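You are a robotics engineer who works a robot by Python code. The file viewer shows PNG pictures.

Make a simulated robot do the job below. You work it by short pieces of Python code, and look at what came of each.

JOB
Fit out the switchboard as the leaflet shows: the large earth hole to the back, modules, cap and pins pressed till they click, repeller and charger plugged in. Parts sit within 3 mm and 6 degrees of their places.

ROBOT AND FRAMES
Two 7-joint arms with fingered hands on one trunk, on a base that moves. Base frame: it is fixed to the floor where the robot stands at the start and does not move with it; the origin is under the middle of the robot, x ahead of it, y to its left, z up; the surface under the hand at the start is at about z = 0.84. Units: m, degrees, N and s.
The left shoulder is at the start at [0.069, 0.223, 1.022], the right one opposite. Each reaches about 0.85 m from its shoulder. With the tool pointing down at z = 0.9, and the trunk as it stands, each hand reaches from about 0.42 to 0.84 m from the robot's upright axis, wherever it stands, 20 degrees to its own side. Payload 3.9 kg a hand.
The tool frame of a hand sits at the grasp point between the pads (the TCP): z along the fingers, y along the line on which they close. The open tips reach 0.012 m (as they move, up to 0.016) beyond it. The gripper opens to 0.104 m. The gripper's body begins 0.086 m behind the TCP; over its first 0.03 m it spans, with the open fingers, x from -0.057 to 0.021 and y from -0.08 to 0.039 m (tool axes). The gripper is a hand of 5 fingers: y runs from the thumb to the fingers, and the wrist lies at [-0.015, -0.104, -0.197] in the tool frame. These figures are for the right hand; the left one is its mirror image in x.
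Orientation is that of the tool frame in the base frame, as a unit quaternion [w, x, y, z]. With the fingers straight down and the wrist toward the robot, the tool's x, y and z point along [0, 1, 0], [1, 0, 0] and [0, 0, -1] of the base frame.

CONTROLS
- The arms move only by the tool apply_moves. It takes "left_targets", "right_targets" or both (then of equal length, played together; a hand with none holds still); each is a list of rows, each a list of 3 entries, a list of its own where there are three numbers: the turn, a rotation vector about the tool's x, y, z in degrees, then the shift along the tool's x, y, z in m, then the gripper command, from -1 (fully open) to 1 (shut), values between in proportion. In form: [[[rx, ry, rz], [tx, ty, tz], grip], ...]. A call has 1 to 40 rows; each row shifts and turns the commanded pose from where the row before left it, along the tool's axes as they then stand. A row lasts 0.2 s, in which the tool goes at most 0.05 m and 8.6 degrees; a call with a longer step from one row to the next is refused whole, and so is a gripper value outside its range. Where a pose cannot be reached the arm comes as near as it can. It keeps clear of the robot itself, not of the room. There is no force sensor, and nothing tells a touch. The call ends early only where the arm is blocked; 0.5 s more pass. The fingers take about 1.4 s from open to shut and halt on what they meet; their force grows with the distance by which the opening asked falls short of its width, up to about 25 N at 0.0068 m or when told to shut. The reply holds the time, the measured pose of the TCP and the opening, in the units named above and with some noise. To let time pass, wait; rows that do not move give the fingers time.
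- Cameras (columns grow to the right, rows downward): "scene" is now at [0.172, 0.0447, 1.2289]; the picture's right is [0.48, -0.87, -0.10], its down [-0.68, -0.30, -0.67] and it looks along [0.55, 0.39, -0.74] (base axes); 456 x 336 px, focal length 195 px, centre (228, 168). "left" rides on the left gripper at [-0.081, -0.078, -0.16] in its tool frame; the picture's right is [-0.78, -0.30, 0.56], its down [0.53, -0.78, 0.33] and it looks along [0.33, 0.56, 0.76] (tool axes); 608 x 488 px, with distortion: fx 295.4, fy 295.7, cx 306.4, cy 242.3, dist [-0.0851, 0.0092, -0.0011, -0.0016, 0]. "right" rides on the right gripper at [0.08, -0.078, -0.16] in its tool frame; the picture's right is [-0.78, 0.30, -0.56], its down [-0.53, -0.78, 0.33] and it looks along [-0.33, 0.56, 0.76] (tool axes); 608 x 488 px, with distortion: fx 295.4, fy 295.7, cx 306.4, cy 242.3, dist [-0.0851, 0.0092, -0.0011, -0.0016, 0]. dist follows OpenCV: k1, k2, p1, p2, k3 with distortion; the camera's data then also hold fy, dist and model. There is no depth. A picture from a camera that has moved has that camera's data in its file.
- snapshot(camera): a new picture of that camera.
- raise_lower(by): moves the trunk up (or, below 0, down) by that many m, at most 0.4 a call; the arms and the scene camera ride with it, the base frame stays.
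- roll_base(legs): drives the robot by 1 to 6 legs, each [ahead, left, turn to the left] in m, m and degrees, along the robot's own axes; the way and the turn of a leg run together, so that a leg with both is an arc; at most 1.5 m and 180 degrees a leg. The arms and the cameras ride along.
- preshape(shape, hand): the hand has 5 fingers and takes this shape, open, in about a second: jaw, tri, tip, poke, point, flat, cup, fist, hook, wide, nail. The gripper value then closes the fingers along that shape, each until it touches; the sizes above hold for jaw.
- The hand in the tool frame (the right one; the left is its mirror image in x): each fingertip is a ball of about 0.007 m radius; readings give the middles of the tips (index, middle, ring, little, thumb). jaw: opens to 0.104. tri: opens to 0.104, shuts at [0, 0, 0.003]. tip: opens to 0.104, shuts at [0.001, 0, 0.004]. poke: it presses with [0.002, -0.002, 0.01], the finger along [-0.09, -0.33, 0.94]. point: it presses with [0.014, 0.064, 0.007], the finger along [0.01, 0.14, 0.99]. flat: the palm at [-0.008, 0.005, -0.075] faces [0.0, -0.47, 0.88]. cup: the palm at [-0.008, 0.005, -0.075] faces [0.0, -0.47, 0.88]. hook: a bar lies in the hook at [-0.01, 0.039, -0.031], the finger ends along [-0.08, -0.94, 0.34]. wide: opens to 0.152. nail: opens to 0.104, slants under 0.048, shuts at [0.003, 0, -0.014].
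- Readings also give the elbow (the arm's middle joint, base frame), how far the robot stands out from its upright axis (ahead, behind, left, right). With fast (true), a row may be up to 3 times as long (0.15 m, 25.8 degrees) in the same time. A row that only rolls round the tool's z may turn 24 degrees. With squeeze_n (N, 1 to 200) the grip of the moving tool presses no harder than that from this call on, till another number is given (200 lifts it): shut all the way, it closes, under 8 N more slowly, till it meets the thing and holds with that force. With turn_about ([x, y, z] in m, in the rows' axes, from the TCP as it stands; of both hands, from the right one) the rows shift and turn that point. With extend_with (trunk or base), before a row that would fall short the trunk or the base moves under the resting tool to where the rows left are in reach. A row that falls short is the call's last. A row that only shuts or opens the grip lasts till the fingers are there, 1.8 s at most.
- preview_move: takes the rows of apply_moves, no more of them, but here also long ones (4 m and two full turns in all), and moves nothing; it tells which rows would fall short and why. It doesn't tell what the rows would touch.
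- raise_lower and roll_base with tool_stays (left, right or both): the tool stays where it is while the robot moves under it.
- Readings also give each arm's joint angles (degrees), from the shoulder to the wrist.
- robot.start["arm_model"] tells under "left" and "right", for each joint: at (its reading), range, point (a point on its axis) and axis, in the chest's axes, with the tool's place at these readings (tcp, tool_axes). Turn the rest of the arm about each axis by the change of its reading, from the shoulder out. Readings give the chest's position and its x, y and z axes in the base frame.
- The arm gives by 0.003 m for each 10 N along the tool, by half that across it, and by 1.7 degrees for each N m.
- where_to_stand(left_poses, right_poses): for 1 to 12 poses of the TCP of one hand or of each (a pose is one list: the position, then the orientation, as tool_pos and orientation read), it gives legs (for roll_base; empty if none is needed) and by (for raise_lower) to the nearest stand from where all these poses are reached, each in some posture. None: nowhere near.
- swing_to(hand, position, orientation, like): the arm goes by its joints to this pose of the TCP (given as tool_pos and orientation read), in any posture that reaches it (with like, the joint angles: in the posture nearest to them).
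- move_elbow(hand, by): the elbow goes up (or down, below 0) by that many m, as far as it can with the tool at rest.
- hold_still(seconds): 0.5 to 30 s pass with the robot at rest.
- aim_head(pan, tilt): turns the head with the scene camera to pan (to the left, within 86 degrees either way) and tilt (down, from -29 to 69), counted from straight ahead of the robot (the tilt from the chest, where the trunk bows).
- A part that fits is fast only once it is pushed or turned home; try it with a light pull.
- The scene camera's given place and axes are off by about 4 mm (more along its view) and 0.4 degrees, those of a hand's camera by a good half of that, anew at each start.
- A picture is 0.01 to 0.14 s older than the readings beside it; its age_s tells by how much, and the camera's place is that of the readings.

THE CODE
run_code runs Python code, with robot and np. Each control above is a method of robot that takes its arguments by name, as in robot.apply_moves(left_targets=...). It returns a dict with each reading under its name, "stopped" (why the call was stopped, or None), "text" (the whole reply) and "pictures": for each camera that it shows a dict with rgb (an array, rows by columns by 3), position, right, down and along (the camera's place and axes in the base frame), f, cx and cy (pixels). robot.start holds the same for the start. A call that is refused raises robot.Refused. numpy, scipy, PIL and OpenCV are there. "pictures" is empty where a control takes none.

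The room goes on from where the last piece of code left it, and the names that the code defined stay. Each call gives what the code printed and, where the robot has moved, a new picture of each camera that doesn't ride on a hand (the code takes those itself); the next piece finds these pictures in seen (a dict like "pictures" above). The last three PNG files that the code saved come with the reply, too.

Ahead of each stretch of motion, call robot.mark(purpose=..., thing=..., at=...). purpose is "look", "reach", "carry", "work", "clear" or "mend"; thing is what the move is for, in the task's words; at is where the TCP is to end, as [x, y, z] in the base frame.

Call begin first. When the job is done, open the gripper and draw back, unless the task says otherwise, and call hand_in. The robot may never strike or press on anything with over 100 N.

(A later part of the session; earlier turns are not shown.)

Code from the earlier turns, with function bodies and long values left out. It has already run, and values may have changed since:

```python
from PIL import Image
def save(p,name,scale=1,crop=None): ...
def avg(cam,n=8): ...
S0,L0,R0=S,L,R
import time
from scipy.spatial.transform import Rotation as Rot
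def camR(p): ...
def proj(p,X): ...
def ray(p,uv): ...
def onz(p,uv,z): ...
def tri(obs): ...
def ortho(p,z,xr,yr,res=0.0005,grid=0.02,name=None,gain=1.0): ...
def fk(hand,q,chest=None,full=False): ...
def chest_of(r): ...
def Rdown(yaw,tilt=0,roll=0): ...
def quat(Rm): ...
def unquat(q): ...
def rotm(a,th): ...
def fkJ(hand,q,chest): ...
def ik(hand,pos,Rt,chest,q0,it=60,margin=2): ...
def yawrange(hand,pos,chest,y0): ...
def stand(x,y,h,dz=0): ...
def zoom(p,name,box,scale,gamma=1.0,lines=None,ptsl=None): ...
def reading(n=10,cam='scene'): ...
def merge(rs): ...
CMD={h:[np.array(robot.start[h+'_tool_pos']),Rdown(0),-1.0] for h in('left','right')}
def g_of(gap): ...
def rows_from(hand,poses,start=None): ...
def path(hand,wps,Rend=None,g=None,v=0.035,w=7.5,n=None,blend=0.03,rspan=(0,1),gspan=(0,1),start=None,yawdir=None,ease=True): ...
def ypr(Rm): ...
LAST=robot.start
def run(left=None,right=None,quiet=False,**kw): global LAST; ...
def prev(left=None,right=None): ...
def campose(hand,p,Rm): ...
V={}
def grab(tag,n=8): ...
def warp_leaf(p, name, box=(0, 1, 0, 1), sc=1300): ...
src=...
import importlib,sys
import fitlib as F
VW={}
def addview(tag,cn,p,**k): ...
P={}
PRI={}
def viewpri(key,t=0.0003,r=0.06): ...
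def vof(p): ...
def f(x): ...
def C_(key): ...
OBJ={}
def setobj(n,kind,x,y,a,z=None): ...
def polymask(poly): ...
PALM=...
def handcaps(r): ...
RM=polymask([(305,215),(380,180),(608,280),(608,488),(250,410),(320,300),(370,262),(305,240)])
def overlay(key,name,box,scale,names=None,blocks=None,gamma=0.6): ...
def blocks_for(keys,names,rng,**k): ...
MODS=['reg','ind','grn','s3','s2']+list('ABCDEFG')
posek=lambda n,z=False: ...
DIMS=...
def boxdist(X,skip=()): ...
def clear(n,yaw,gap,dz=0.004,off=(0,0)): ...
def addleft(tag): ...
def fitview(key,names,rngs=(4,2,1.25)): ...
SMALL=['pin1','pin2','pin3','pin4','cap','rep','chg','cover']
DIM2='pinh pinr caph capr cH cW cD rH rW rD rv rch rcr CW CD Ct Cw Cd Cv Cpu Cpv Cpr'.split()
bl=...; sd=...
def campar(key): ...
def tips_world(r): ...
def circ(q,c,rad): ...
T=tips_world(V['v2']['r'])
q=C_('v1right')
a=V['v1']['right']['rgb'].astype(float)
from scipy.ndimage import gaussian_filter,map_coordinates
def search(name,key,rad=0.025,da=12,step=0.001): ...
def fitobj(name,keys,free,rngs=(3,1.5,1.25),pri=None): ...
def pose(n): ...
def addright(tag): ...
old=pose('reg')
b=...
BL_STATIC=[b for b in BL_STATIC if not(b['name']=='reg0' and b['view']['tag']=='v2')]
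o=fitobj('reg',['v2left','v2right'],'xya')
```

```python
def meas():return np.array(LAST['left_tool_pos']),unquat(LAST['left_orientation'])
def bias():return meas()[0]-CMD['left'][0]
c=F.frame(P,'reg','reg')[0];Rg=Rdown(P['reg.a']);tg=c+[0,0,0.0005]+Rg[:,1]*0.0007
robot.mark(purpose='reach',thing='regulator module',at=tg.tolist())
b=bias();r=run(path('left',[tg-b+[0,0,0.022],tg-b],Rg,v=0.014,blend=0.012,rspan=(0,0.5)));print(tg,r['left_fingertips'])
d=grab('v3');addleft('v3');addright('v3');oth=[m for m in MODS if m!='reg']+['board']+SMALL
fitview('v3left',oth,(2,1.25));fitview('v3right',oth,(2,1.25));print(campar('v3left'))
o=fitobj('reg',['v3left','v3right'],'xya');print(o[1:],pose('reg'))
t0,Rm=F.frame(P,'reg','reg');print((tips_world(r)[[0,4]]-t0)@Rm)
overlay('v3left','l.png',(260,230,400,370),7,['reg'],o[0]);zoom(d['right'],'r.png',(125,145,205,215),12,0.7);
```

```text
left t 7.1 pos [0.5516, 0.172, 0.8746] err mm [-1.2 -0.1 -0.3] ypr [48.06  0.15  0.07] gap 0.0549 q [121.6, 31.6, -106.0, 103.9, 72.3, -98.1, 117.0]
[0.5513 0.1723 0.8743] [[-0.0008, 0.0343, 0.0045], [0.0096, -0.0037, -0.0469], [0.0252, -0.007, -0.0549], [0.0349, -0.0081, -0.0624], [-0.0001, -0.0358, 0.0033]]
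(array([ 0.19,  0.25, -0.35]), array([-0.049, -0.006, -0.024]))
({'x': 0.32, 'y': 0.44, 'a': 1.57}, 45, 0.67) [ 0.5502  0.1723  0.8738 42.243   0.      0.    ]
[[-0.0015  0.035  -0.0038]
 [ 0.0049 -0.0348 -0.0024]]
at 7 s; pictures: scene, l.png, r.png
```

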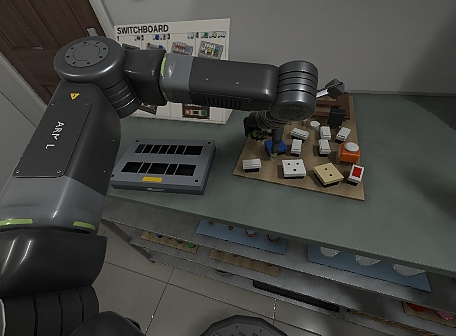

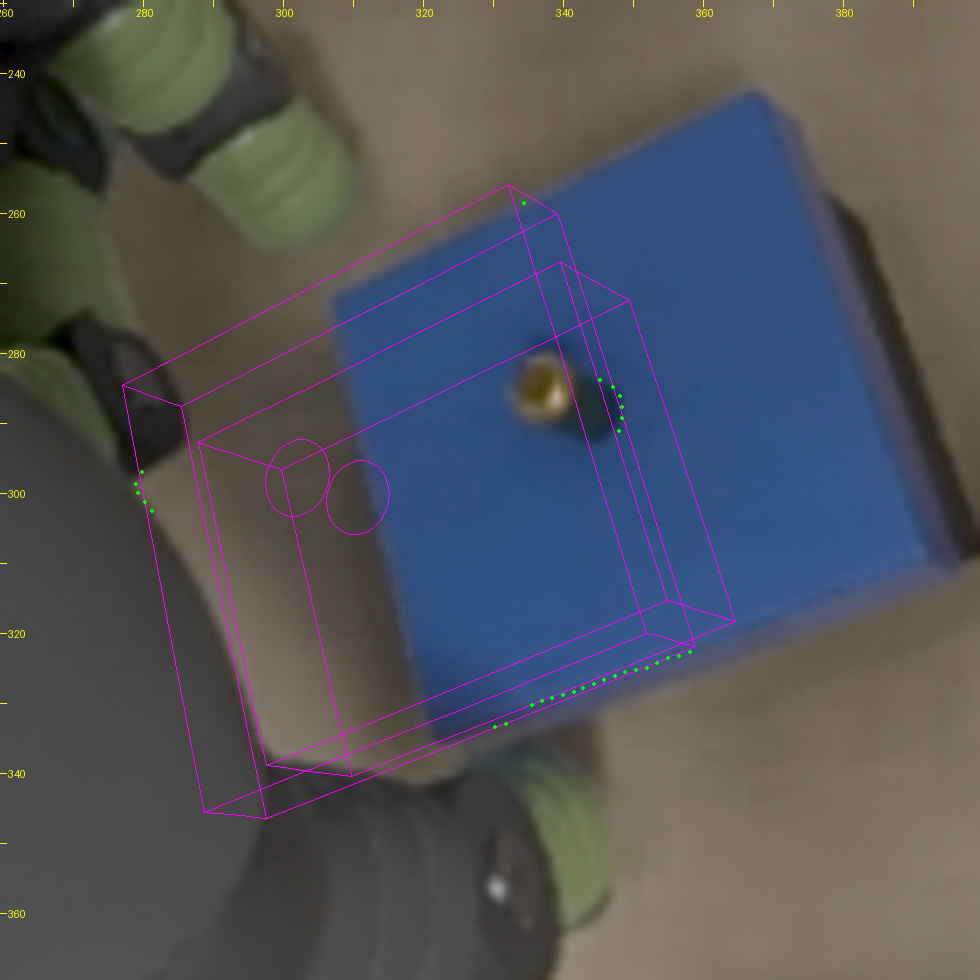

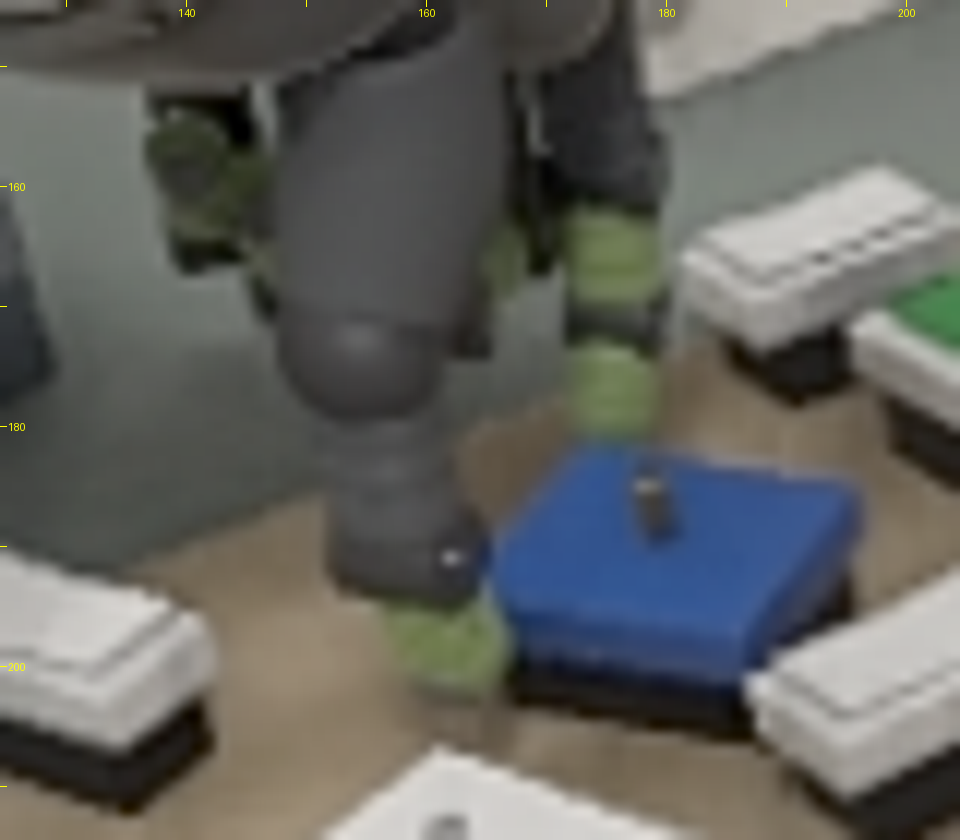

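```python
P['reg.a']=47;print(search('reg','v3left',rad=0.035));o=fitobj('reg',['v3left','v3right'],'xya');print(o[1:],pose('reg'))
t0,Rm=F.frame(P,'reg','reg');print((tips_world(r)[[0,4]]-t0)@Rm);print(clear('reg',P['reg.a'],0.055))
overlay('v3left','l.png',(260,200,520,400),4,None,o[0]);
for n in [m for m in MODS if m!='reg']:
    b=blocks_for(['v3left','v3right'],[n],2);print(n,[ (len(x['I']),round(float(np.std(F.resid(P,x,proj))),2)) for x in b],end='; ')
```

```text
(np.float64(0.8872248356702526), array([ 0.015, -0.02 ,  0.   ]), np.float64(-6.0))
({'x': 0.07, 'y': 0.07, 'a': 0.23}, 265, 0.2) [ 0.5653  0.1519  0.8738 40.9182  0.      0.    ]
[[-0.0277  0.0369 -0.0038]
 [-0.0196 -0.0327 -0.0024]]
[(np.float64(24.9), 'grn'), (np.float64(19.1), 's3')]
ind [(91, 0.37)]; grn [(353, 0.51), (61, 0.23)]; s3 [(167, 0.45), (102, 0.15)]; s2 [(56, 0.17), (83, 0.27)]; A [(100, 0.2), (40, 0.15)]; B [(129, 0.21), (47, 0.11)]; C [(188, 0.18), (49, 0.47)]; D [(84, 0.26), (19, 0.58)]; E [(89, 0.23), (27, 0.2)]; F [(47, 0.12)]; G [(91, 0.26), (24, 0.2)];
at 7 s; pictures: l.png
```

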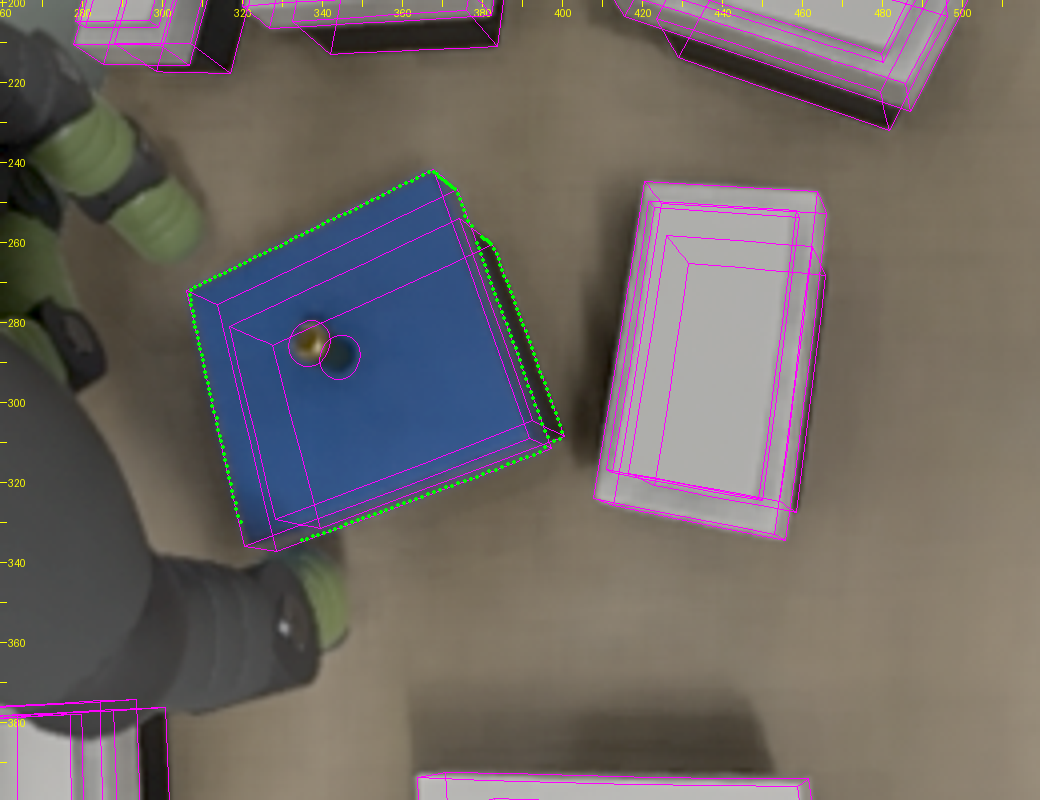

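```python
c=F.frame(P,'reg','reg')[0];Rg=Rdown(P['reg.a']);tg=c+[0,0,0.0002]+Rg[:,1]*0.0005
robot.mark(purpose='mend',thing='regulator module',at=tg.tolist())
b=bias();r=run(path('left',[tg-b],Rg,v=0.011));print(tg)
d=grab('v4');addleft('v4');addright('v4')
fitview('v4left',oth,(2,1.25));fitview('v4right',oth,(2,1.25));print(campar('v4left'))
print(search('reg','v4left',rad=0.015));o=fitobj('reg',['v4left','v4right'],'xya');print(o[1:],pose('reg'))
t0,Rm=F.frame(P,'reg','reg');print((tips_world(r)[[0,4]]-t0)@Rm)
overlay('v4left','l.png',(260,230,400,370),7,['reg'],o[0]);
```

```text
left t 8.0 pos [0.567, 0.1511, 0.875] err mm [ 0.  -1.2  0.8] ypr [41.07  0.09  0.46] gap 0.0549 q [121.0, 29.1, -106.1, 101.1, 70.9, -94.1, 110.8]
[0.5657 0.1522 0.874 ]
(array([-0.8 ,  0.98,  0.73]), array([ 0.013, -0.028,  0.044]))
(np.float64(0.7091246550612293), array([0., 0., 0.]), np.float64(0.0))
({'x': 0.09, 'y': 0.11, 'a': 0.34}, 170, 0.3) [ 0.5651  0.1518  0.8738 41.0264  0.      0.    ]
[[ 0.0025  0.0353 -0.0033]
 [ 0.0019 -0.0348 -0.002 ]]
at 8 s; pictures: scene, l.png
```

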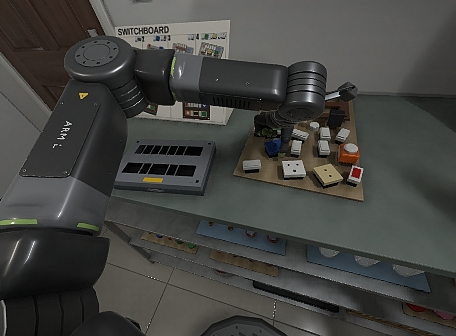

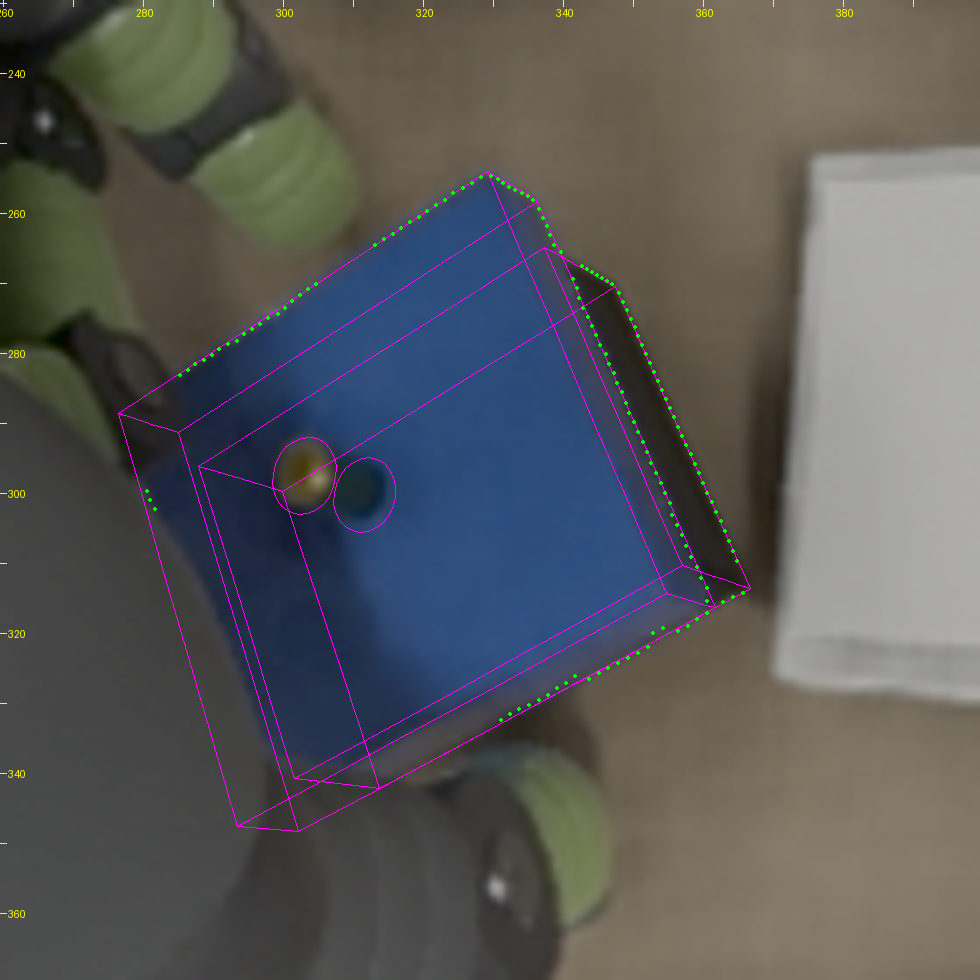

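```python
for tag in('v1','v2','v3','v4'):
    r_=V[tag]['r'];p=V[tag]['left'];Rm=unquat(r_['left_orientation']);print(tag,Rm.T@(p['position']-np.array(r_['left_tool_pos'])),Rm.T@p['along'],Rm.T@p['right'],p['age_s'])
Rm=unquat(robot.start['left_orientation']);print(Rm.T@(L0['position']-np.array(robot.start['left_tool_pos'])),Rm.T@L0['along'],Rm.T@L0['right'])
for i in range(3):
    p=robot.snapshot(camera='left')['pictures']['left'];print(p['position'],p['along'],p['age_s'],np.abs(p['rgb'].astype(float)-V['v4']['left']['rgb']).mean());time.sleep(0.4)
print(V['v4']['left']['position'])
```

```text
v1 [-0.0807 -0.0777 -0.1606] [0.3342 0.5565 0.7606] [-0.7744 -0.2979  0.5582] 0.089
v2 [-0.0803 -0.0772 -0.1612] [0.3361 0.5553 0.7606] [-0.7754 -0.2951  0.5582] 0.102
v3 [-0.0804 -0.0768 -0.1612] [0.3323 0.5562 0.7617] [-0.7766 -0.297   0.5556] 0.081
v4 [-0.081  -0.0772 -0.1617] [0.3328 0.5559 0.7617] [-0.7758 -0.2977  0.5564] 0.094
[-0.0798 -0.0775 -0.1606] [0.3336 0.557  0.7605] [-0.7752 -0.297   0.5576]
[0.5631 0.0385 1.0362] [ 0.1955  0.6201 -0.7598] 0.094 7.439924414006327
[0.5631 0.0385 1.0362] [ 0.1955  0.6201 -0.7598] 0.094 3.574552415875755
[0.5631 0.0385 1.0362] [ 0.1955  0.6201 -0.7598] 0.094 0.9623069905809606
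[0.5631 0.0385 1.0362]
at 8 s; pictures: none, as the robot has not moved
```

```python
ts=[]
for p,r_ in [(L0,robot.start)]+[(V[t]['left'],V[t]['r']) for t in('v1','v2','v3','v4')]:
    Rm=unquat(r_['left_orientation']);ts.append((Rm.T@(p['position']-np.array(r_['left_tool_pos'])),camR(p)@Rm))
CT=np.mean([t[0] for t in ts],0);CR=Rot.from_matrix([t[1] for t in ts]).mean().as_matrix()
def toolcam():
    q=dict(L0);q['position']=CT;q['right'],q['down'],q['along']=CR;return F.cam(P,q,'left','none')
def tool_of(key):
    q=C_(key);c=toolcam();Rt=camR(q).T@camR(c);return q['position']-Rt@c['position'],Rt
print(tool_of('v4left')[0],ypr(tool_of('v4left')[1]),meas()[0])
def grip(g,n=1,**kw):
    p,Rm,_=CMD['left'];return run([(p,Rm,g)]*n,**kw)
robot.mark(purpose='reach',thing='regulator module',at=CMD['left'][0].tolist())
r=grip(1.0,squeeze_n=18);print(r['left_fingertips'],r['text'][-600:])
def look(tag,static,rngs=(2,1.25),n=8):
    d=grab(tag,n);addleft(tag);addright(tag)
    for cn in('left','right'):
        try:fitview(tag+cn,static,rngs)
        except Exception as e:print('no fit',cn,e)
    tp,Rt=tool_of(tag+'left');print(tag,'tool by view',tp,ypr(Rt),'minus reading mm',np.round((tp-meas()[0])*1e3,1));return d
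d=look('v5',oth)
P['reg.z']=0.8738;P['reg.ru']=P['reg.rv']=0.0
o=fitobj('reg',['v5left','v5right'],['x','y','z','a','ru','rv'],pri={'reg.z':(0.8738,0.0005)});print(o[1:],pose('reg'))
overlay('v5left','l.png',(260,230,400,370),7,['reg'],o[0]);zoom(d['right'],'r.png',(135,145,215,215),12,0.7);
```

```text
[0.5665 0.1514 0.8751] [41.07  0.13  0.37] [0.567  0.1511 0.875 ]
left t 9.2 pos [0.5668, 0.1511, 0.8748] err mm [-0.2 -1.2  0.6] ypr [41.23  0.19  0.42] gap 0.0391 q [121.0, 29.2, -106.1, 101.2, 70.9, -94.0, 111.0]
[[0.0006, 0.0262, 0.0032], [0.0088, -0.0044, -0.0497], [0.0255, -0.0065, -0.0575], [0.0356, -0.008, -0.0642], [0.0002, -0.028, 0.0028]] ingertips: [[0.0055, 0.0583, 0.0026], [-0.0116, 0.0588, 0.0042], [-0.0281, 0.0596, 0.0004], [-0.0433, 0.0567, -0.0188], [0.0001, -0.0588, 0.0019]]
right_joint angles: [84.4, 65.6, -38.7, 94.2, -61.4, 76.5, -172.7]
right_elbow: [0.2151, -0.5169, 0.9962]
left joints allow a turn about the tool's z of: [240.0, -100.0]
trunk travel left (down, up): [-0.15, 0.241]
robot x, y, heading: [0.0041, -0.0014, -0.1]
stands out: [0.612, 0.431, 0.434, 0.59]
chest position: [0.0302, -0.0004, 1.0319]
chest axes: [[0.979, 0.0002, -0.204], [0.0, 1.0, 0.0011], [0.204, -0.0011, 0.979]]
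head pan, tilt: [29.5, 37.6]
v5 tool by view [0.5664 0.1511 0.8749] [41.09  0.12  0.27] minus reading mm [-0.4 -0.   0.1]
({'x': 0.16, 'y': 0.25, 'z': 0.35, 'a': 0.38, 'ru': 0.74, 'rv': 0.48}, 164, 0.21) [ 0.5646  0.152   0.8741 40.9223  0.4054 -0.5536]
at 9 s; pictures: scene, l.png, r.png
```

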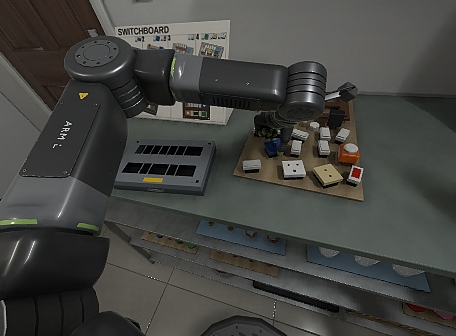

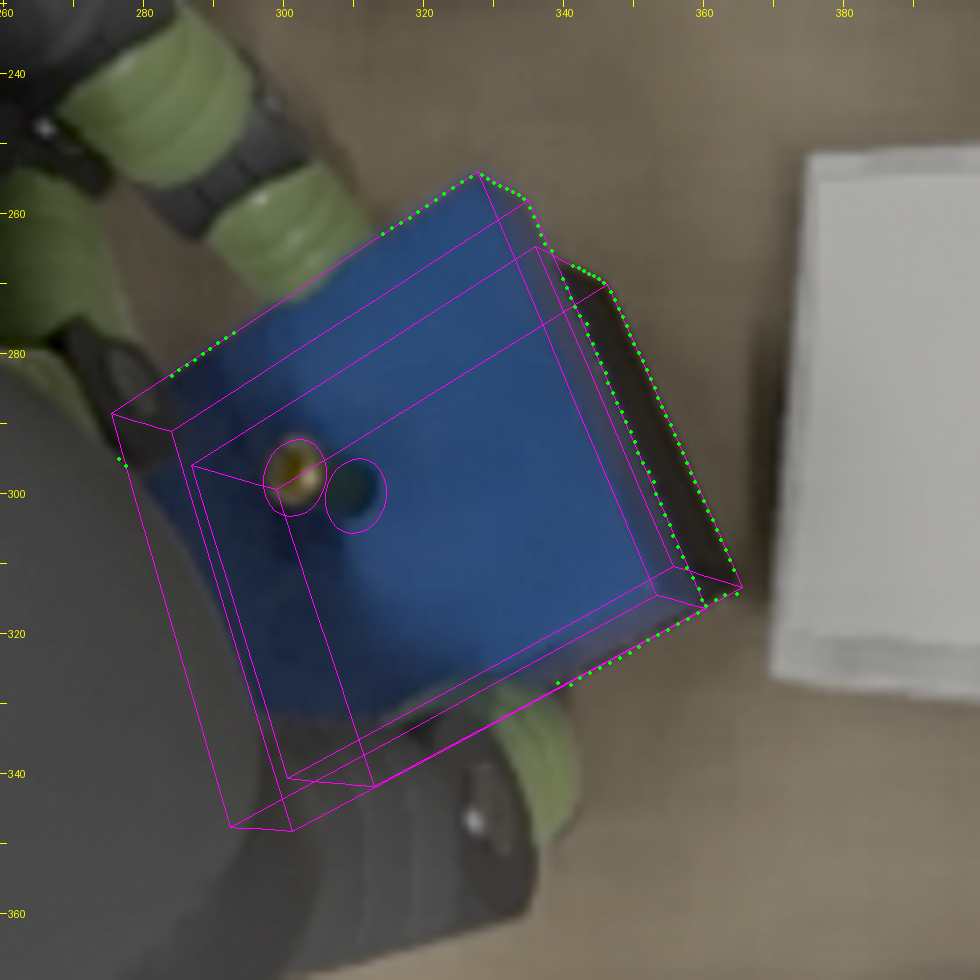

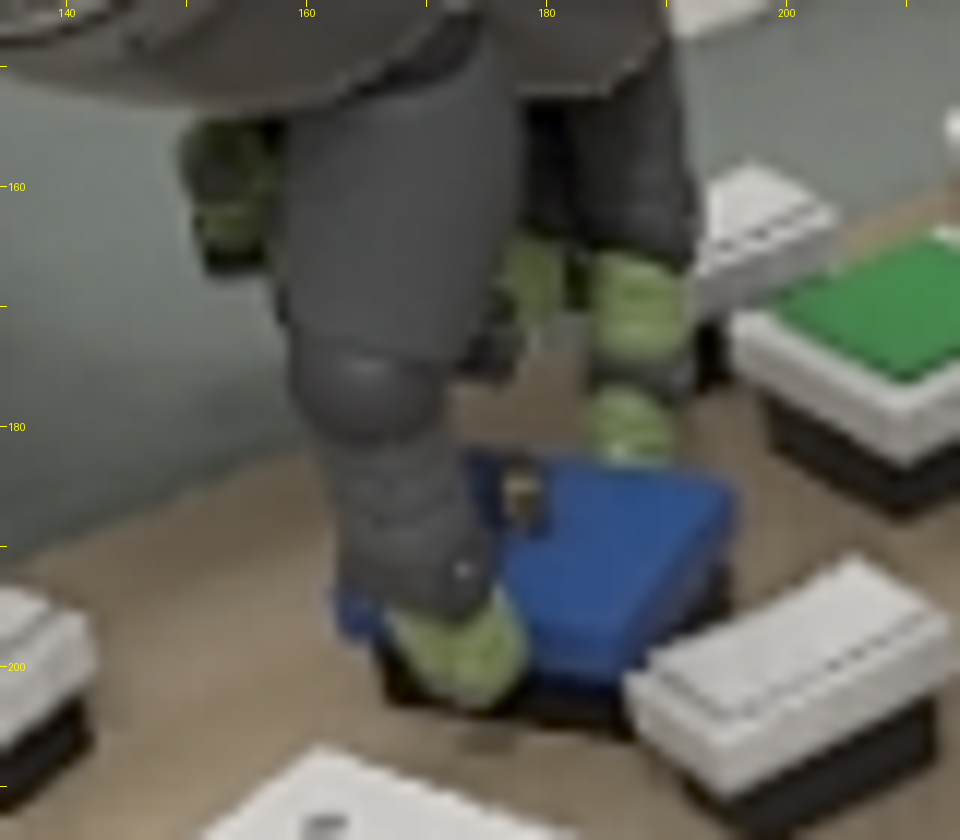

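```python
def inhand(name,key):
    tp,Rt=tool_of(key);t0,Rm=F.frame(P,name,OBJ[name]);return Rt.T@(t0-tp),Rt.T@Rm
def setpose(name,t0,Rm):
    a=np.degrees(np.arctan2(Rm[1,1],Rm[0,1]));a0=P[name+'.a'];a=a0+(a-a0+180)%360-180
    for _ in range(3):
        rv=np.degrees(Rot.from_matrix(Rot.from_euler('z',a-90,degrees=True).as_matrix().T@Rm).as_rotvec());a+=rv[2]
    P[name+'.x'],P[name+'.y'],P[name+'.z']=t0;P[name+'.a']=a;P[name+'.ru'],P[name+'.rv']=rv[:2]
def bpt(u,v,h):
    t0,Rm=F.frame(P,'board','board');return t0+Rm@np.array([u,v,h])
def Rb(extra=0):return F.frame(P,'board','board')[1]@Rot.from_euler('z',extra,degrees=True).as_matrix()
def tool_for(t_obj,R_obj,H):
    Rt=R_obj@H[1].T;return t_obj-Rt@H[0],Rt
def inboard(name):
    tb,Rb_=F.frame(P,'board','board');t0,Rm=F.frame(P,name,OBJ[name]);Rr=Rb_.T@Rm
    yaw=np.degrees(np.arctan2(Rr[1,0],Rr[0,0]));zz=Rr[:,2]
    return Rb_.T@(t0-tb),np.round([yaw,np.degrees(-zz[1]),np.degrees(zz[0])],2),Rr
P['reg.ru']=P['reg.rv']=0.0;o=fitobj('reg',['v5left','v5right'],['x','y','a']);H=inhand('reg','v5left');print(H)
tp,Rt=tool_for(bpt(0.075,0.036,0.026+0.009),Rb(),H);print(tp,ypr(Rt))
robot.mark(purpose='carry',thing='regulator module',at=tool_for(bpt(0.075,0.036,0.010),Rb(),H)[0].tolist())
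p0=CMD['left'][0];pl=path('left',[[p0[0],p0[1],0.94],[tp[0],tp[1],0.945],tp],Rt,rspan=(0.15,0.85),blend=0.035,v=0.035)
r=run(pl+[pl[-1]]);print(r['left_fingertips'])
setpose('reg',meas()[0]+meas()[1]@H[0],meas()[1]@H[1])
d=look('v6',['board'],(3,1.5,1.25))
o=fitobj('reg',['v6left','v6right'],['x','y','z','a','ru','rv'],pri={'reg.z':(P['reg.z'],0.0007)});print(o[1:],pose('reg'),inboard('reg')[:2],inhand('reg','v6left'))
overlay('v6left','l.png',(240,220,440,420),5,['reg','board'],o[0]);overlay('v6right','r.png',(20,110,140,220),9,['reg','board'],o[0]);save(d['left'],'l2.png',2)
```

```text
(array([ 0.0018, -0.0007,  0.0008]), array([[-1.    , -0.0003,  0.0048],
       [-0.0003,  1.    , -0.002 ],
       [-0.0048, -0.002 , -1.    ]]))
[0.4552 0.3444 0.9154] [20.    0.12  0.27]
left t 12.3 pos [0.4555, 0.3433, 0.9158] err mm [ 0.3 -1.1  0.4] ypr [20.11  0.39  0.56] gap 0.037 q [133.2, 77.6, -104.0, 128.0, 70.8, -86.4, 69.1]
[[0.0006, 0.0262, 0.0032], [0.009, -0.002, -0.059], [0.0248, -0.0045, -0.0649], [0.0367, -0.0053, -0.0698], [0.0002, -0.028, 0.0028]]
v6 tool by view [0.4544 0.344  0.9159] [20.23  0.29  0.44] minus reading mm [-1.1  0.7  0.1]
({'x': 0.16, 'y': 0.21, 'z': 0.37, 'a': 0.31, 'ru': 0.69, 'rv': 0.49}, 127, 0.21) [ 0.4534  0.346   0.915  20.8534 -0.2556 -0.607 ] (array([0.0747, 0.0355, 0.0354]), array([ 0.88, -0.25, -0.61])) (array([ 0.0022, -0.0002,  0.001 ]), array([[-0.9998,  0.0109,  0.0183],
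       [ 0.0109,  0.9999, -0.0008],
       [-0.0183, -0.0006, -0.9998]]))
at 12 s; pictures: scene, l.png, r.png, l2.png
```

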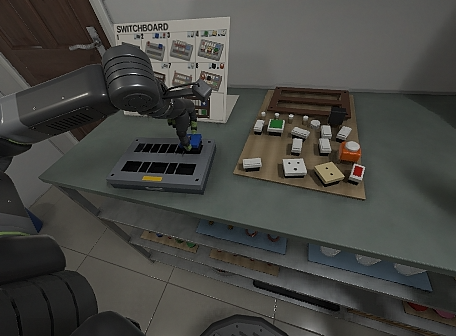

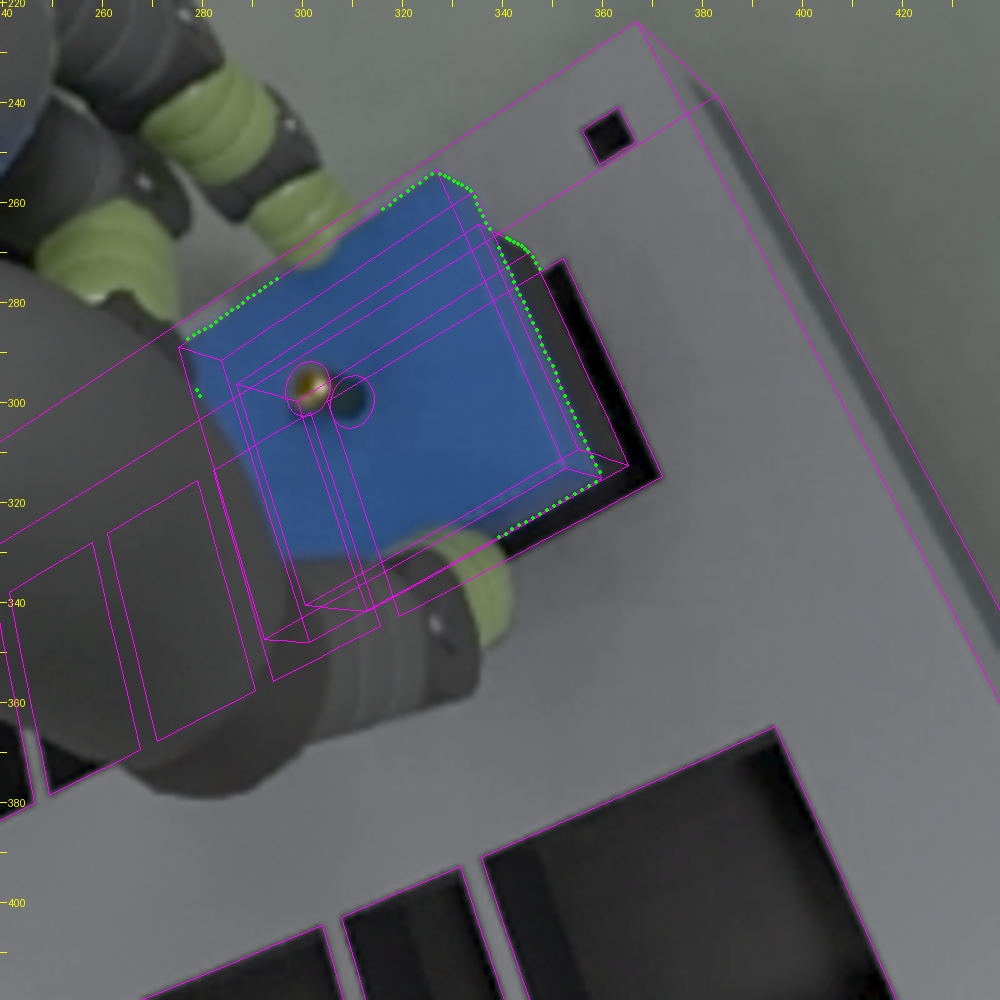

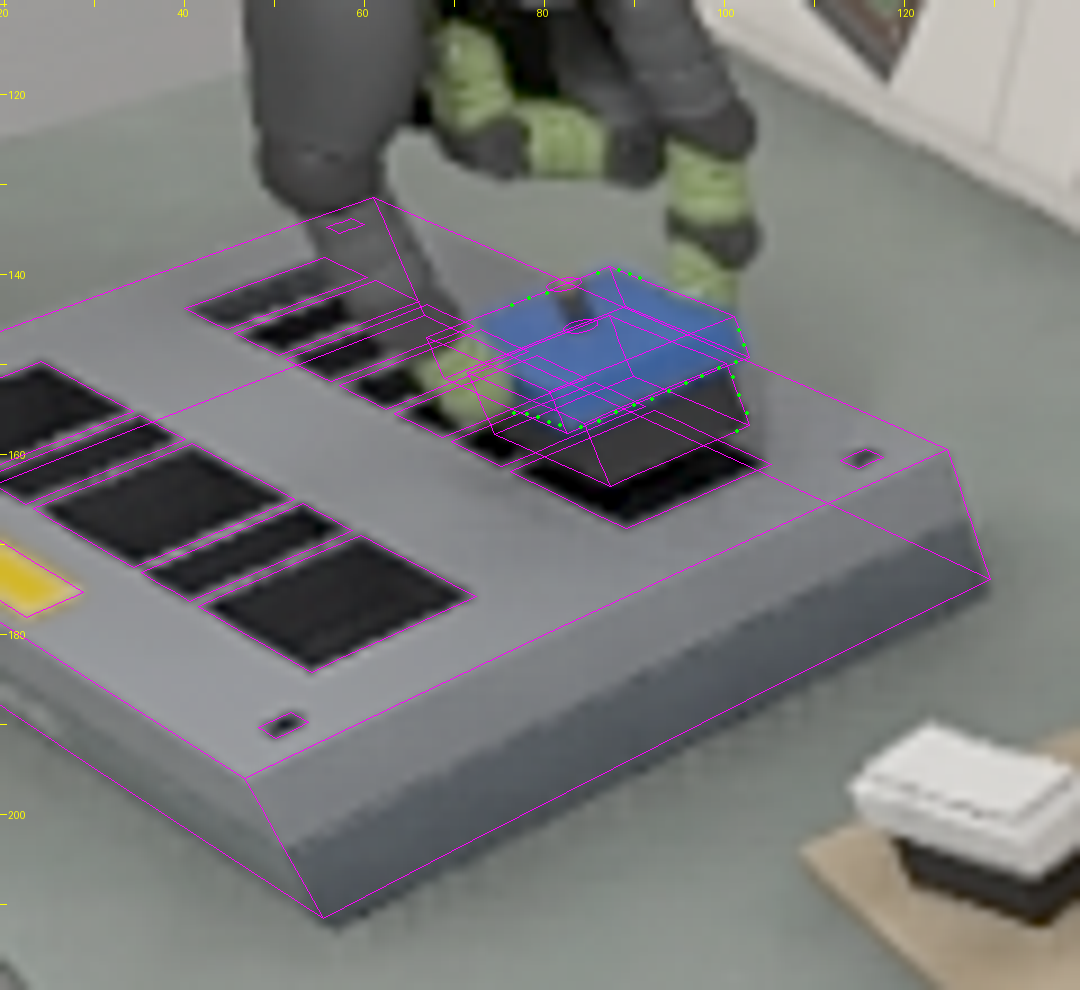

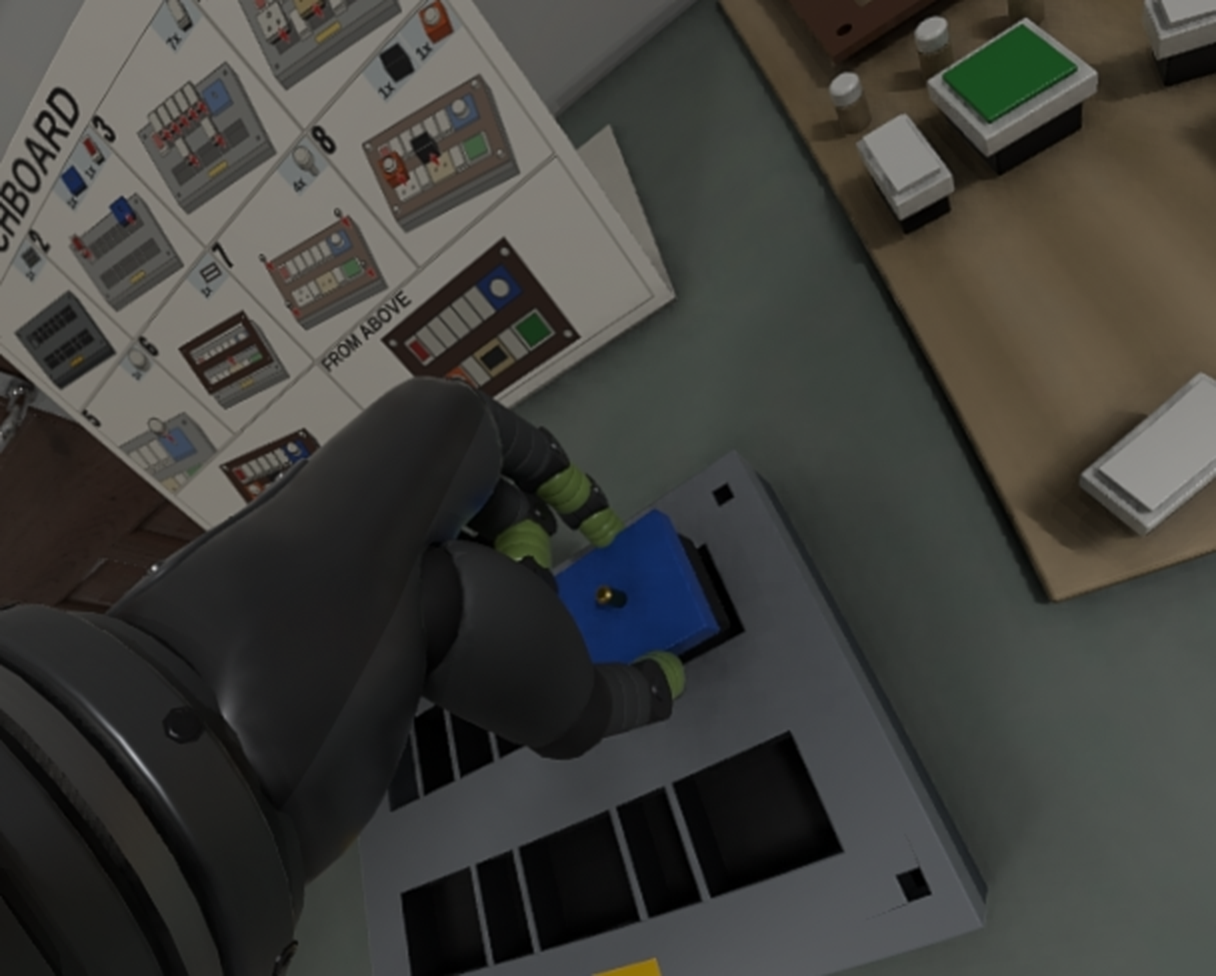

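```python
src=src.replace("'hole':0.2}","'hole':0.2,'pocket':0.03}").replace("o.append(B('black',u,v,0,E,P['pw%d'%n],P['pd']))","o.append(B('pocket',u,v,0,E,P['pw%d'%n],P['pd']))")
open('fitlib.py','w').write(src);importlib.reload(F)
P.update(pitch=0.025,vb=0.036,vf=-0.036,pu=0.113,pv=0.068,hf=0.010,BW=0.25,BD=0.165,Cpu=0.113,Cpv=0.068,Cv=0.036,CW=0.25,CD=0.165,Ct=0.004)
FIX='pitch vb vf pu pv hf BW BD Cpu Cpv Cv CW CD Ct'.split()
def globalBA(newkeys,names):
    global BL_STATIC
    BL_STATIC=[b for b in BL_STATIC if not any(b['view'] is VW[k] for k in newkeys)]+blocks_for(newkeys,names,1.25)
    ns=sorted({b['name'] for b in BL_STATIC});vs={b['view']['tag']+b['view']['cn'] for b in BL_STATIC}
    fr=sum([posek(n,n+'.z' in P) for n in ns],[])+[k for k in DIMS+DIM2 if k not in FIX]+[k for k in PRI if k.split('.')[0] in vs|{'left','right'}]
    sd=F.solve(P,BL_STATIC,fr,PRI,proj,c=0.5,it=3)
    for k in ['left','right']:print(k,*campar(k),np.round([sd[k+'.t%d'%i]*1e3 for i in range(3)],2))
    print('board',pose('board'),'zt',P['zt']);return sd
sd=globalBA(['v3left','v5left','v6left','v6right'],oth)
for k in('v3left','v5left','v6left'):print(k,campar(k),np.round((tool_of(k)[0]-V[k[:2]]['r']['left_tool_pos'])*1e3,1))
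print({k:round(float(P[k])*1e3,2) for k in DIMS})
fitview('v6left',['board'],(1.25,));fitview('v6right',['board'],(1.25,))
o=fitobj('reg',['v6left','v6right'],['x','y','z','a','ru','rv'],rngs=(1.5,1.25));print(o[1:],inboard('reg')[:2],inhand('reg','v6left')[0])
```

```text
Traceback (most recent call last):
  File "code26", line 3, in <module>
    open('fitlib.py','w').write(src);importlib.reload(F)
                                     ~~~~~~~~~~~~~~~~^^^
ImportError: module fitlib not in sys.modules
at 12 s; pictures: none, as the robot has not moved
```

```python
import types
def reloadF():
    global F
    F=types.ModuleType('fitlib');exec(src,F.__dict__)
reloadF()
P.update(pitch=0.025,vb=0.036,vf=-0.036,pu=0.113,pv=0.068,hf=0.010,BW=0.25,BD=0.165,Cpu=0.113,Cpv=0.068,Cv=0.036,CW=0.25,CD=0.165,Ct=0.004)
FIX='pitch vb vf pu pv hf BW BD Cpu Cpv Cv CW CD Ct'.split()
def globalBA(newkeys,names):
    global BL_STATIC
    BL_STATIC=[b for b in BL_STATIC if not any(b['view'] is VW[k] for k in newkeys)]+blocks_for(newkeys,names,1.25)
    ns=sorted({b['name'] for b in BL_STATIC});vs={b['view']['tag']+b['view']['cn'] for b in BL_STATIC}
    fr=sum([posek(n,n+'.z' in P) for n in ns],[])+[k for k in DIMS+DIM2 if k not in FIX]+[k for k in PRI if k.split('.')[0] in vs|{'left','right'}]
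    sd=F.solve(P,BL_STATIC,fr,PRI,proj,c=0.5,it=3)
    for k in ['left','right']:print(k,*campar(k),np.round([sd[k+'.t%d'%i]*1e3 for i in range(3)],2))
    print('board',pose('board'),'zt',P['zt']);return sd
sd=globalBA(['v3left','v5left','v6left','v6right'],oth)
for k in('v3left','v5left','v6left'):print(k,campar(k),np.round((tool_of(k)[0]-V[k[:2]]['r']['left_tool_pos'])*1e3,1))
print({k:round(float(P[k])*1e3,2) for k in DIMS})
fitview('v6left',['board'],(1.25,));fitview('v6right',['board'],(1.25,))
o=fitobj('reg',['v6left','v6right'],['x','y','z','a','ru','rv'],rngs=(1.5,1.25));print(o[1:],inboard('reg')[:2],inhand('reg','v6left')[0])
```

```text
left [ 0.39 -0.24 -0.18] [ 0.206 -0.142 -0.01 ] [0.5  0.73 0.73]
right [-0.23  1.27 -3.92] [0.022 0.102 0.41 ] [1.   0.76 0.69]
board [ 0.3943  0.4041  0.8795 20.0133  0.      0.    ] zt 0.8480815709533854
v3left (array([ 0.29,  0.01, -0.3 ]), array([-0.039,  0.028, -0.041])) [ 0.7 -0.1  0.1]
v5left (array([-0.42,  0.74,  0.55]), array([ 0.013, -0.025,  0.041])) [-0.2  0.   0.1]
v6left (array([ 0.14, -0.58, -0.49]), array([ 0.024, -0.003,  0.02 ])) [-1.2  0.6  0.2]
{'zt': 848.08, 'hf': 10.0, 'hb': 15.59, 'W1': 22.77, 'W2': 48.02, 'D': 44.47, 'Wb1': 20.02, 'Wb2': 45.33, 'Db': 34.93, 'lw': 15.61, 'ld': 29.68, 'gw': 38.22, 'gd': 35.88, 'h2u': 9.59, 'h2v': 0.04, 'h2r': 2.71, 'h3u': 10.49, 'h3v': -8.65, 'h3r': 2.98, 'hev': 11.06, 'her': 3.98, 'BW': 250.0, 'BD': 165.0, 'pitch': 25.0, 'vb': 36.0, 'vf': -36.0, 'pw1': 21.48, 'pw2': 46.59, 'pd': 36.77, 'pu': 113.0, 'pv': 68.0, 'ph': 6.95, 'labv': -72.04, 'labw': 50.25, 'labd': 12.22}
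({'x': 0.3, 'y': 0.25, 'z': 0.4, 'a': 0.38, 'ru': 0.97, 'rv': 0.42}, 154, 0.21) (array([0.0745, 0.0355, 0.0354]), array([ 0.81, -0.1 , -0.87])) [ 0.0025 -0.0002  0.0011]
at 12 s; pictures: none, as the robot has not moved
```

```python
def servo_target(name,t_obj,R_obj,tiltgain=0.7,depth=0.026):
    t0,Rm=F.frame(P,name,OBJ[name]);rv=Rot.from_matrix(R_obj@Rm.T).as_rotvec();rv[:2]*=tiltgain;dR=Rot.from_rotvec(rv).as_matrix()
    tip0=t0-Rm[:,2]*depth;tip1=t_obj-R_obj[:,2]*depth;p,Rc,g=CMD['left']
    return tip1+dR@(p-tip0),dR@Rc
def tipb(name,depth=0.026):
    t,a,Rr=inboard(name);return np.round((t-Rr[:,2]*depth)*1e3,2)
def track(name,tag,static,H,rngs=(2.5,1.5,1.25),zs=0.0007,cams=('left','right'),show=False,depth=0.026):
    setpose(name,meas()[0]+meas()[1]@H[0],meas()[1]@H[1]);d=look(tag,static,(3,1.5,1.25))
    tp,Rt=tool_of(tag+'left');setpose(name,tp+Rt@H[0],Rt@H[1])
    o=fitobj(name,[tag+c for c in cams],['x','y','z','a','ru','rv'],rngs,pri={name+'.z':(P[name+'.z'],zs),name+'.ru':(P[name+'.ru'],1.0),name+'.rv':(P[name+'.rv'],1.5)})
    H2=inhand(name,tag+'left');t,a,_=inboard(name)
    print(' ',name,'top',np.round(t*1e3,2),'ang',a,'tip',tipb(name,depth),'inhand',np.round(H2[0]*1e3,1),'fit',o[1:])
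    if show:views(tag,[name]+[s for s in static if s=='board' or s in PLACED],o[0],name)
    return H2
PLACED=[]
def views(tag,names,bl=None,at=None,sl=5,sr=9):
    c=F.frame(P,at,OBJ[at])[0] if isinstance(at,str) else at
    ims=[]
    for cn,hw,s in(('left',70,sl),('right',39,sr)):
        uv=np.round(proj(C_(tag+cn),c)).astype(int);uv=np.clip(uv,hw,[608-hw,488-hw])
        ims.append(overlay(tag+cn,None,(uv[0]-hw,uv[1]-hw,uv[0]+hw,uv[1]+hw),s,names,bl))
    im=Image.new('RGB',(ims[0].width+ims[1].width,max(i.height for i in ims)));im.paste(ims[0],(0,0));im.paste(ims[1],(ims[0].width,0));im.save('v_%s.png'%tag)
H=inhand('reg','v6left')
tp,Rt=servo_target('reg',bpt(0.075,0.036,0.026+0.0015),Rb())
pl=path('left',[tp],Rt,n=2);r=run(pl+[pl[-1]])
H=track('reg','v7',['board'],H,show=True)
```

```text
left t 13.2 pos [0.4555, 0.3428, 0.9082] err mm [-0.3 -1.4  0.7] ypr [19.38  0.16  1.01] gap 0.037 q [132.2, 77.9, -104.5, 128.5, 69.3, -85.4, 68.8]
v7 tool by view [0.4551 0.3438 0.9082] [19.4  -0.09  0.72] minus reading mm [-0.4  1.  -0. ]
  reg top [74.51 36.27 27.89] ang [-1.2   0.14 -0.18] tip [74.59 36.33  1.89] inhand [ 2.9 -0.2  0.9] fit ({'x': 0.28, 'y': 0.26, 'z': 0.41, 'a': 0.4, 'ru': 0.73, 'rv': 0.51}, 108, 0.15)
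at 13 s; pictures: scene, v_v7.png
```

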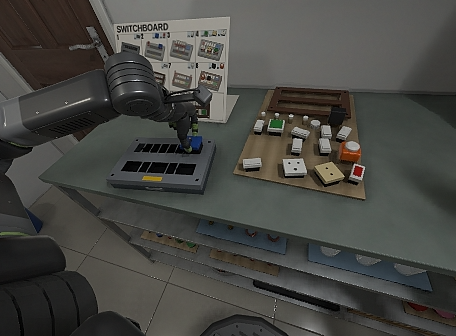

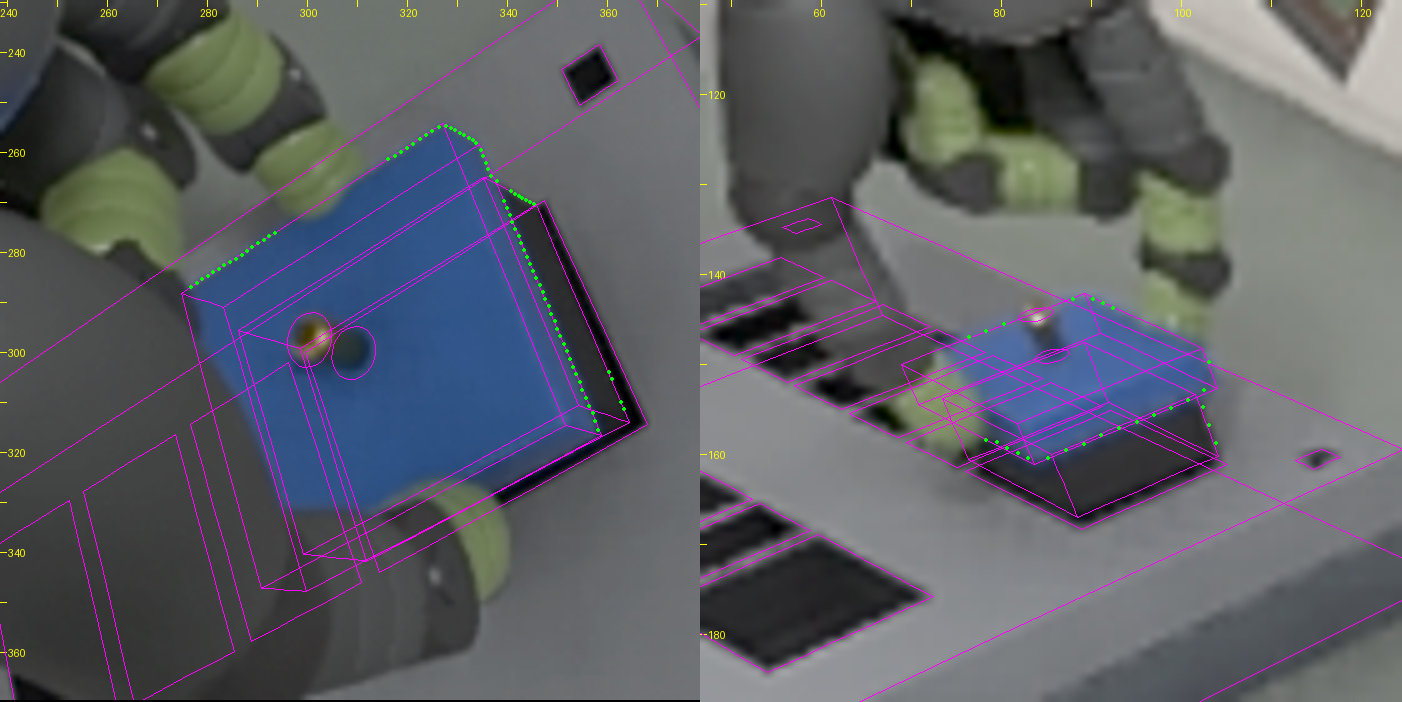

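```python
tp,Rt=servo_target('reg',bpt(0.075,0.036,0.026+0.0008),Rb(-0.5))
g=CMD['left'][2];pl=[(tp-[0,0,dz],Rt,g) for dz in(0,0.003,0.007,0.011,0.011)]
r=run(pl);print(r['left_fingertips'])
H=track('reg','v8',['board'],H,show=True)
```

```text
left t 14.3 pos [0.4547, 0.3437, 0.8956] err mm [-1.  -0.   0.2] ypr [19.95  0.22  1.11] gap 0.037 q [130.5, 78.3, -105.2, 129.3, 67.4, -84.6, 70.3]
[[0.0006, 0.0262, 0.0032], [0.009, -0.002, -0.059], [0.0255, -0.0041, -0.0659], [0.0368, -0.0066, -0.0712], [0.0018, -0.0281, 0.0026]]
v8 tool by view [0.4542 0.344  0.8953] [19.95  0.14  1.16] minus reading mm [-0.5  0.3 -0.3]
  reg top [73.86 35.87 14.66] ang [ 0.   -0.54 -0.34] tip [ 74.01  35.62 -11.34] inhand [3.1 0.2 1.2] fit ({'x': 0.22, 'y': 0.39, 'z': 0.47, 'a': 0.59, 'ru': 0.76, 'rv': 0.91}, 82, 0.52)
at 14 s; pictures: scene, v_v8.png
```

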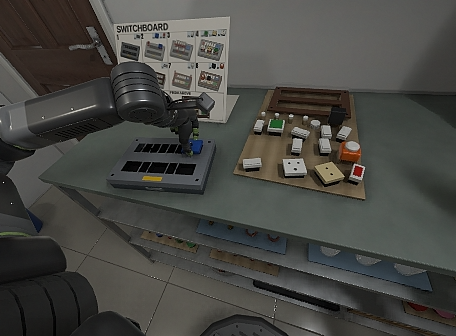

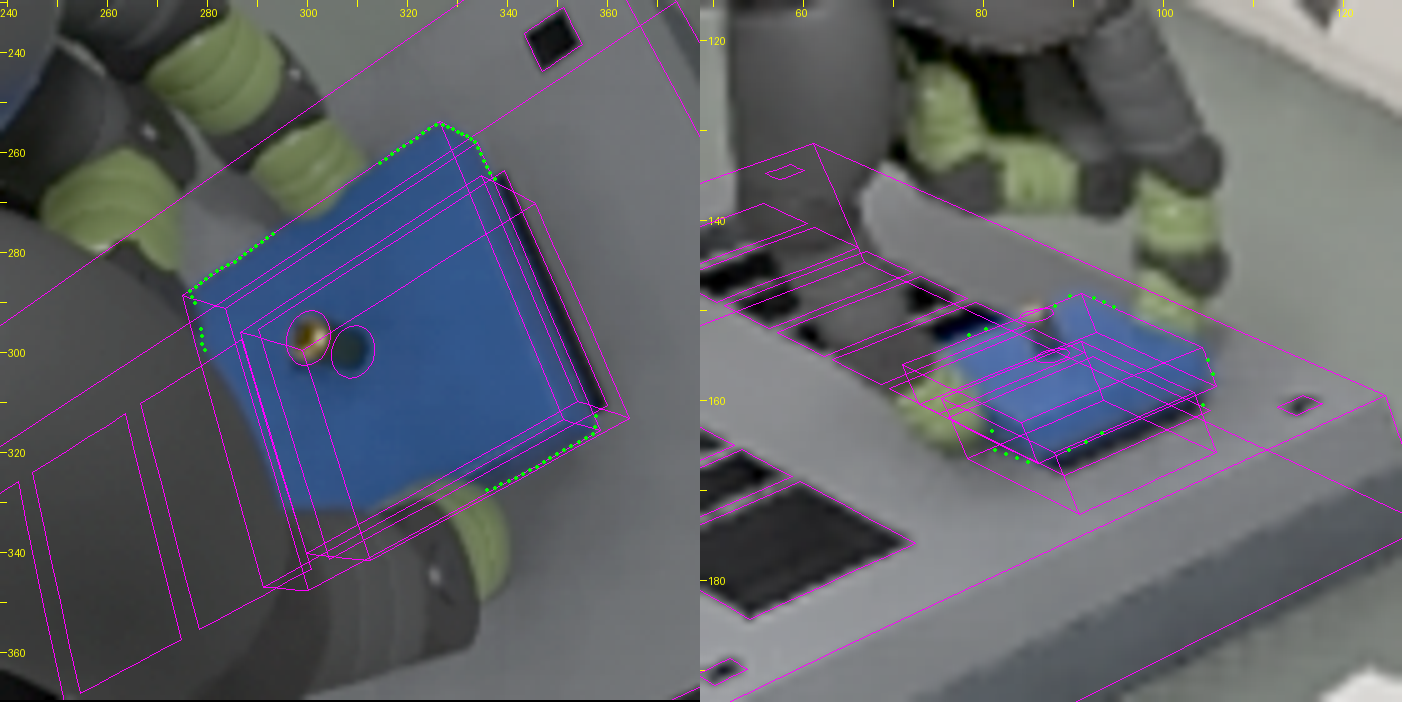

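```python
robot.mark(purpose='work',thing='regulator module',at=(meas()[0]-[0,0,0.005]).tolist())
p,Rt,g=CMD['left'];p=p+Rb()[:,0]*0.0005
r=run([(p-[0,0,dz],Rt,g) for dz in(0.003,0.006,0.006)]);print(r['left_fingertips'])
H=track('reg','v9',['board'],H,show=True,zs=0.0015)
```

```text
left t 15.0 pos [0.4559, 0.3434, 0.8932] err mm [0.  0.1 3.8] ypr [19.95 -0.07  0.89] gap 0.037 q [129.7, 78.1, -105.4, 129.3, 66.4, -83.9, 70.8]
[[0.0006, 0.0262, 0.0032], [0.009, -0.002, -0.059], [0.0255, -0.0041, -0.0659], [0.0368, -0.0066, -0.0712], [0.0018, -0.0281, 0.0026]]
v9 tool by view [0.4554 0.3431 0.8918] [19.97 -0.15  1.02] minus reading mm [-0.5 -0.3 -1.4]
  reg top [74.76 36.83 10.34] ang [-0.33  0.03  0.67] tip [ 74.45  36.85 -15.65] inhand [3.4 0.3 2. ] fit ({'x': 0.21, 'y': 0.32, 'z': 0.56, 'a': 0.48, 'ru': 0.78, 'rv': 0.88}, 113, 0.31)
at 15 s; pictures: scene, v_v9.png
```

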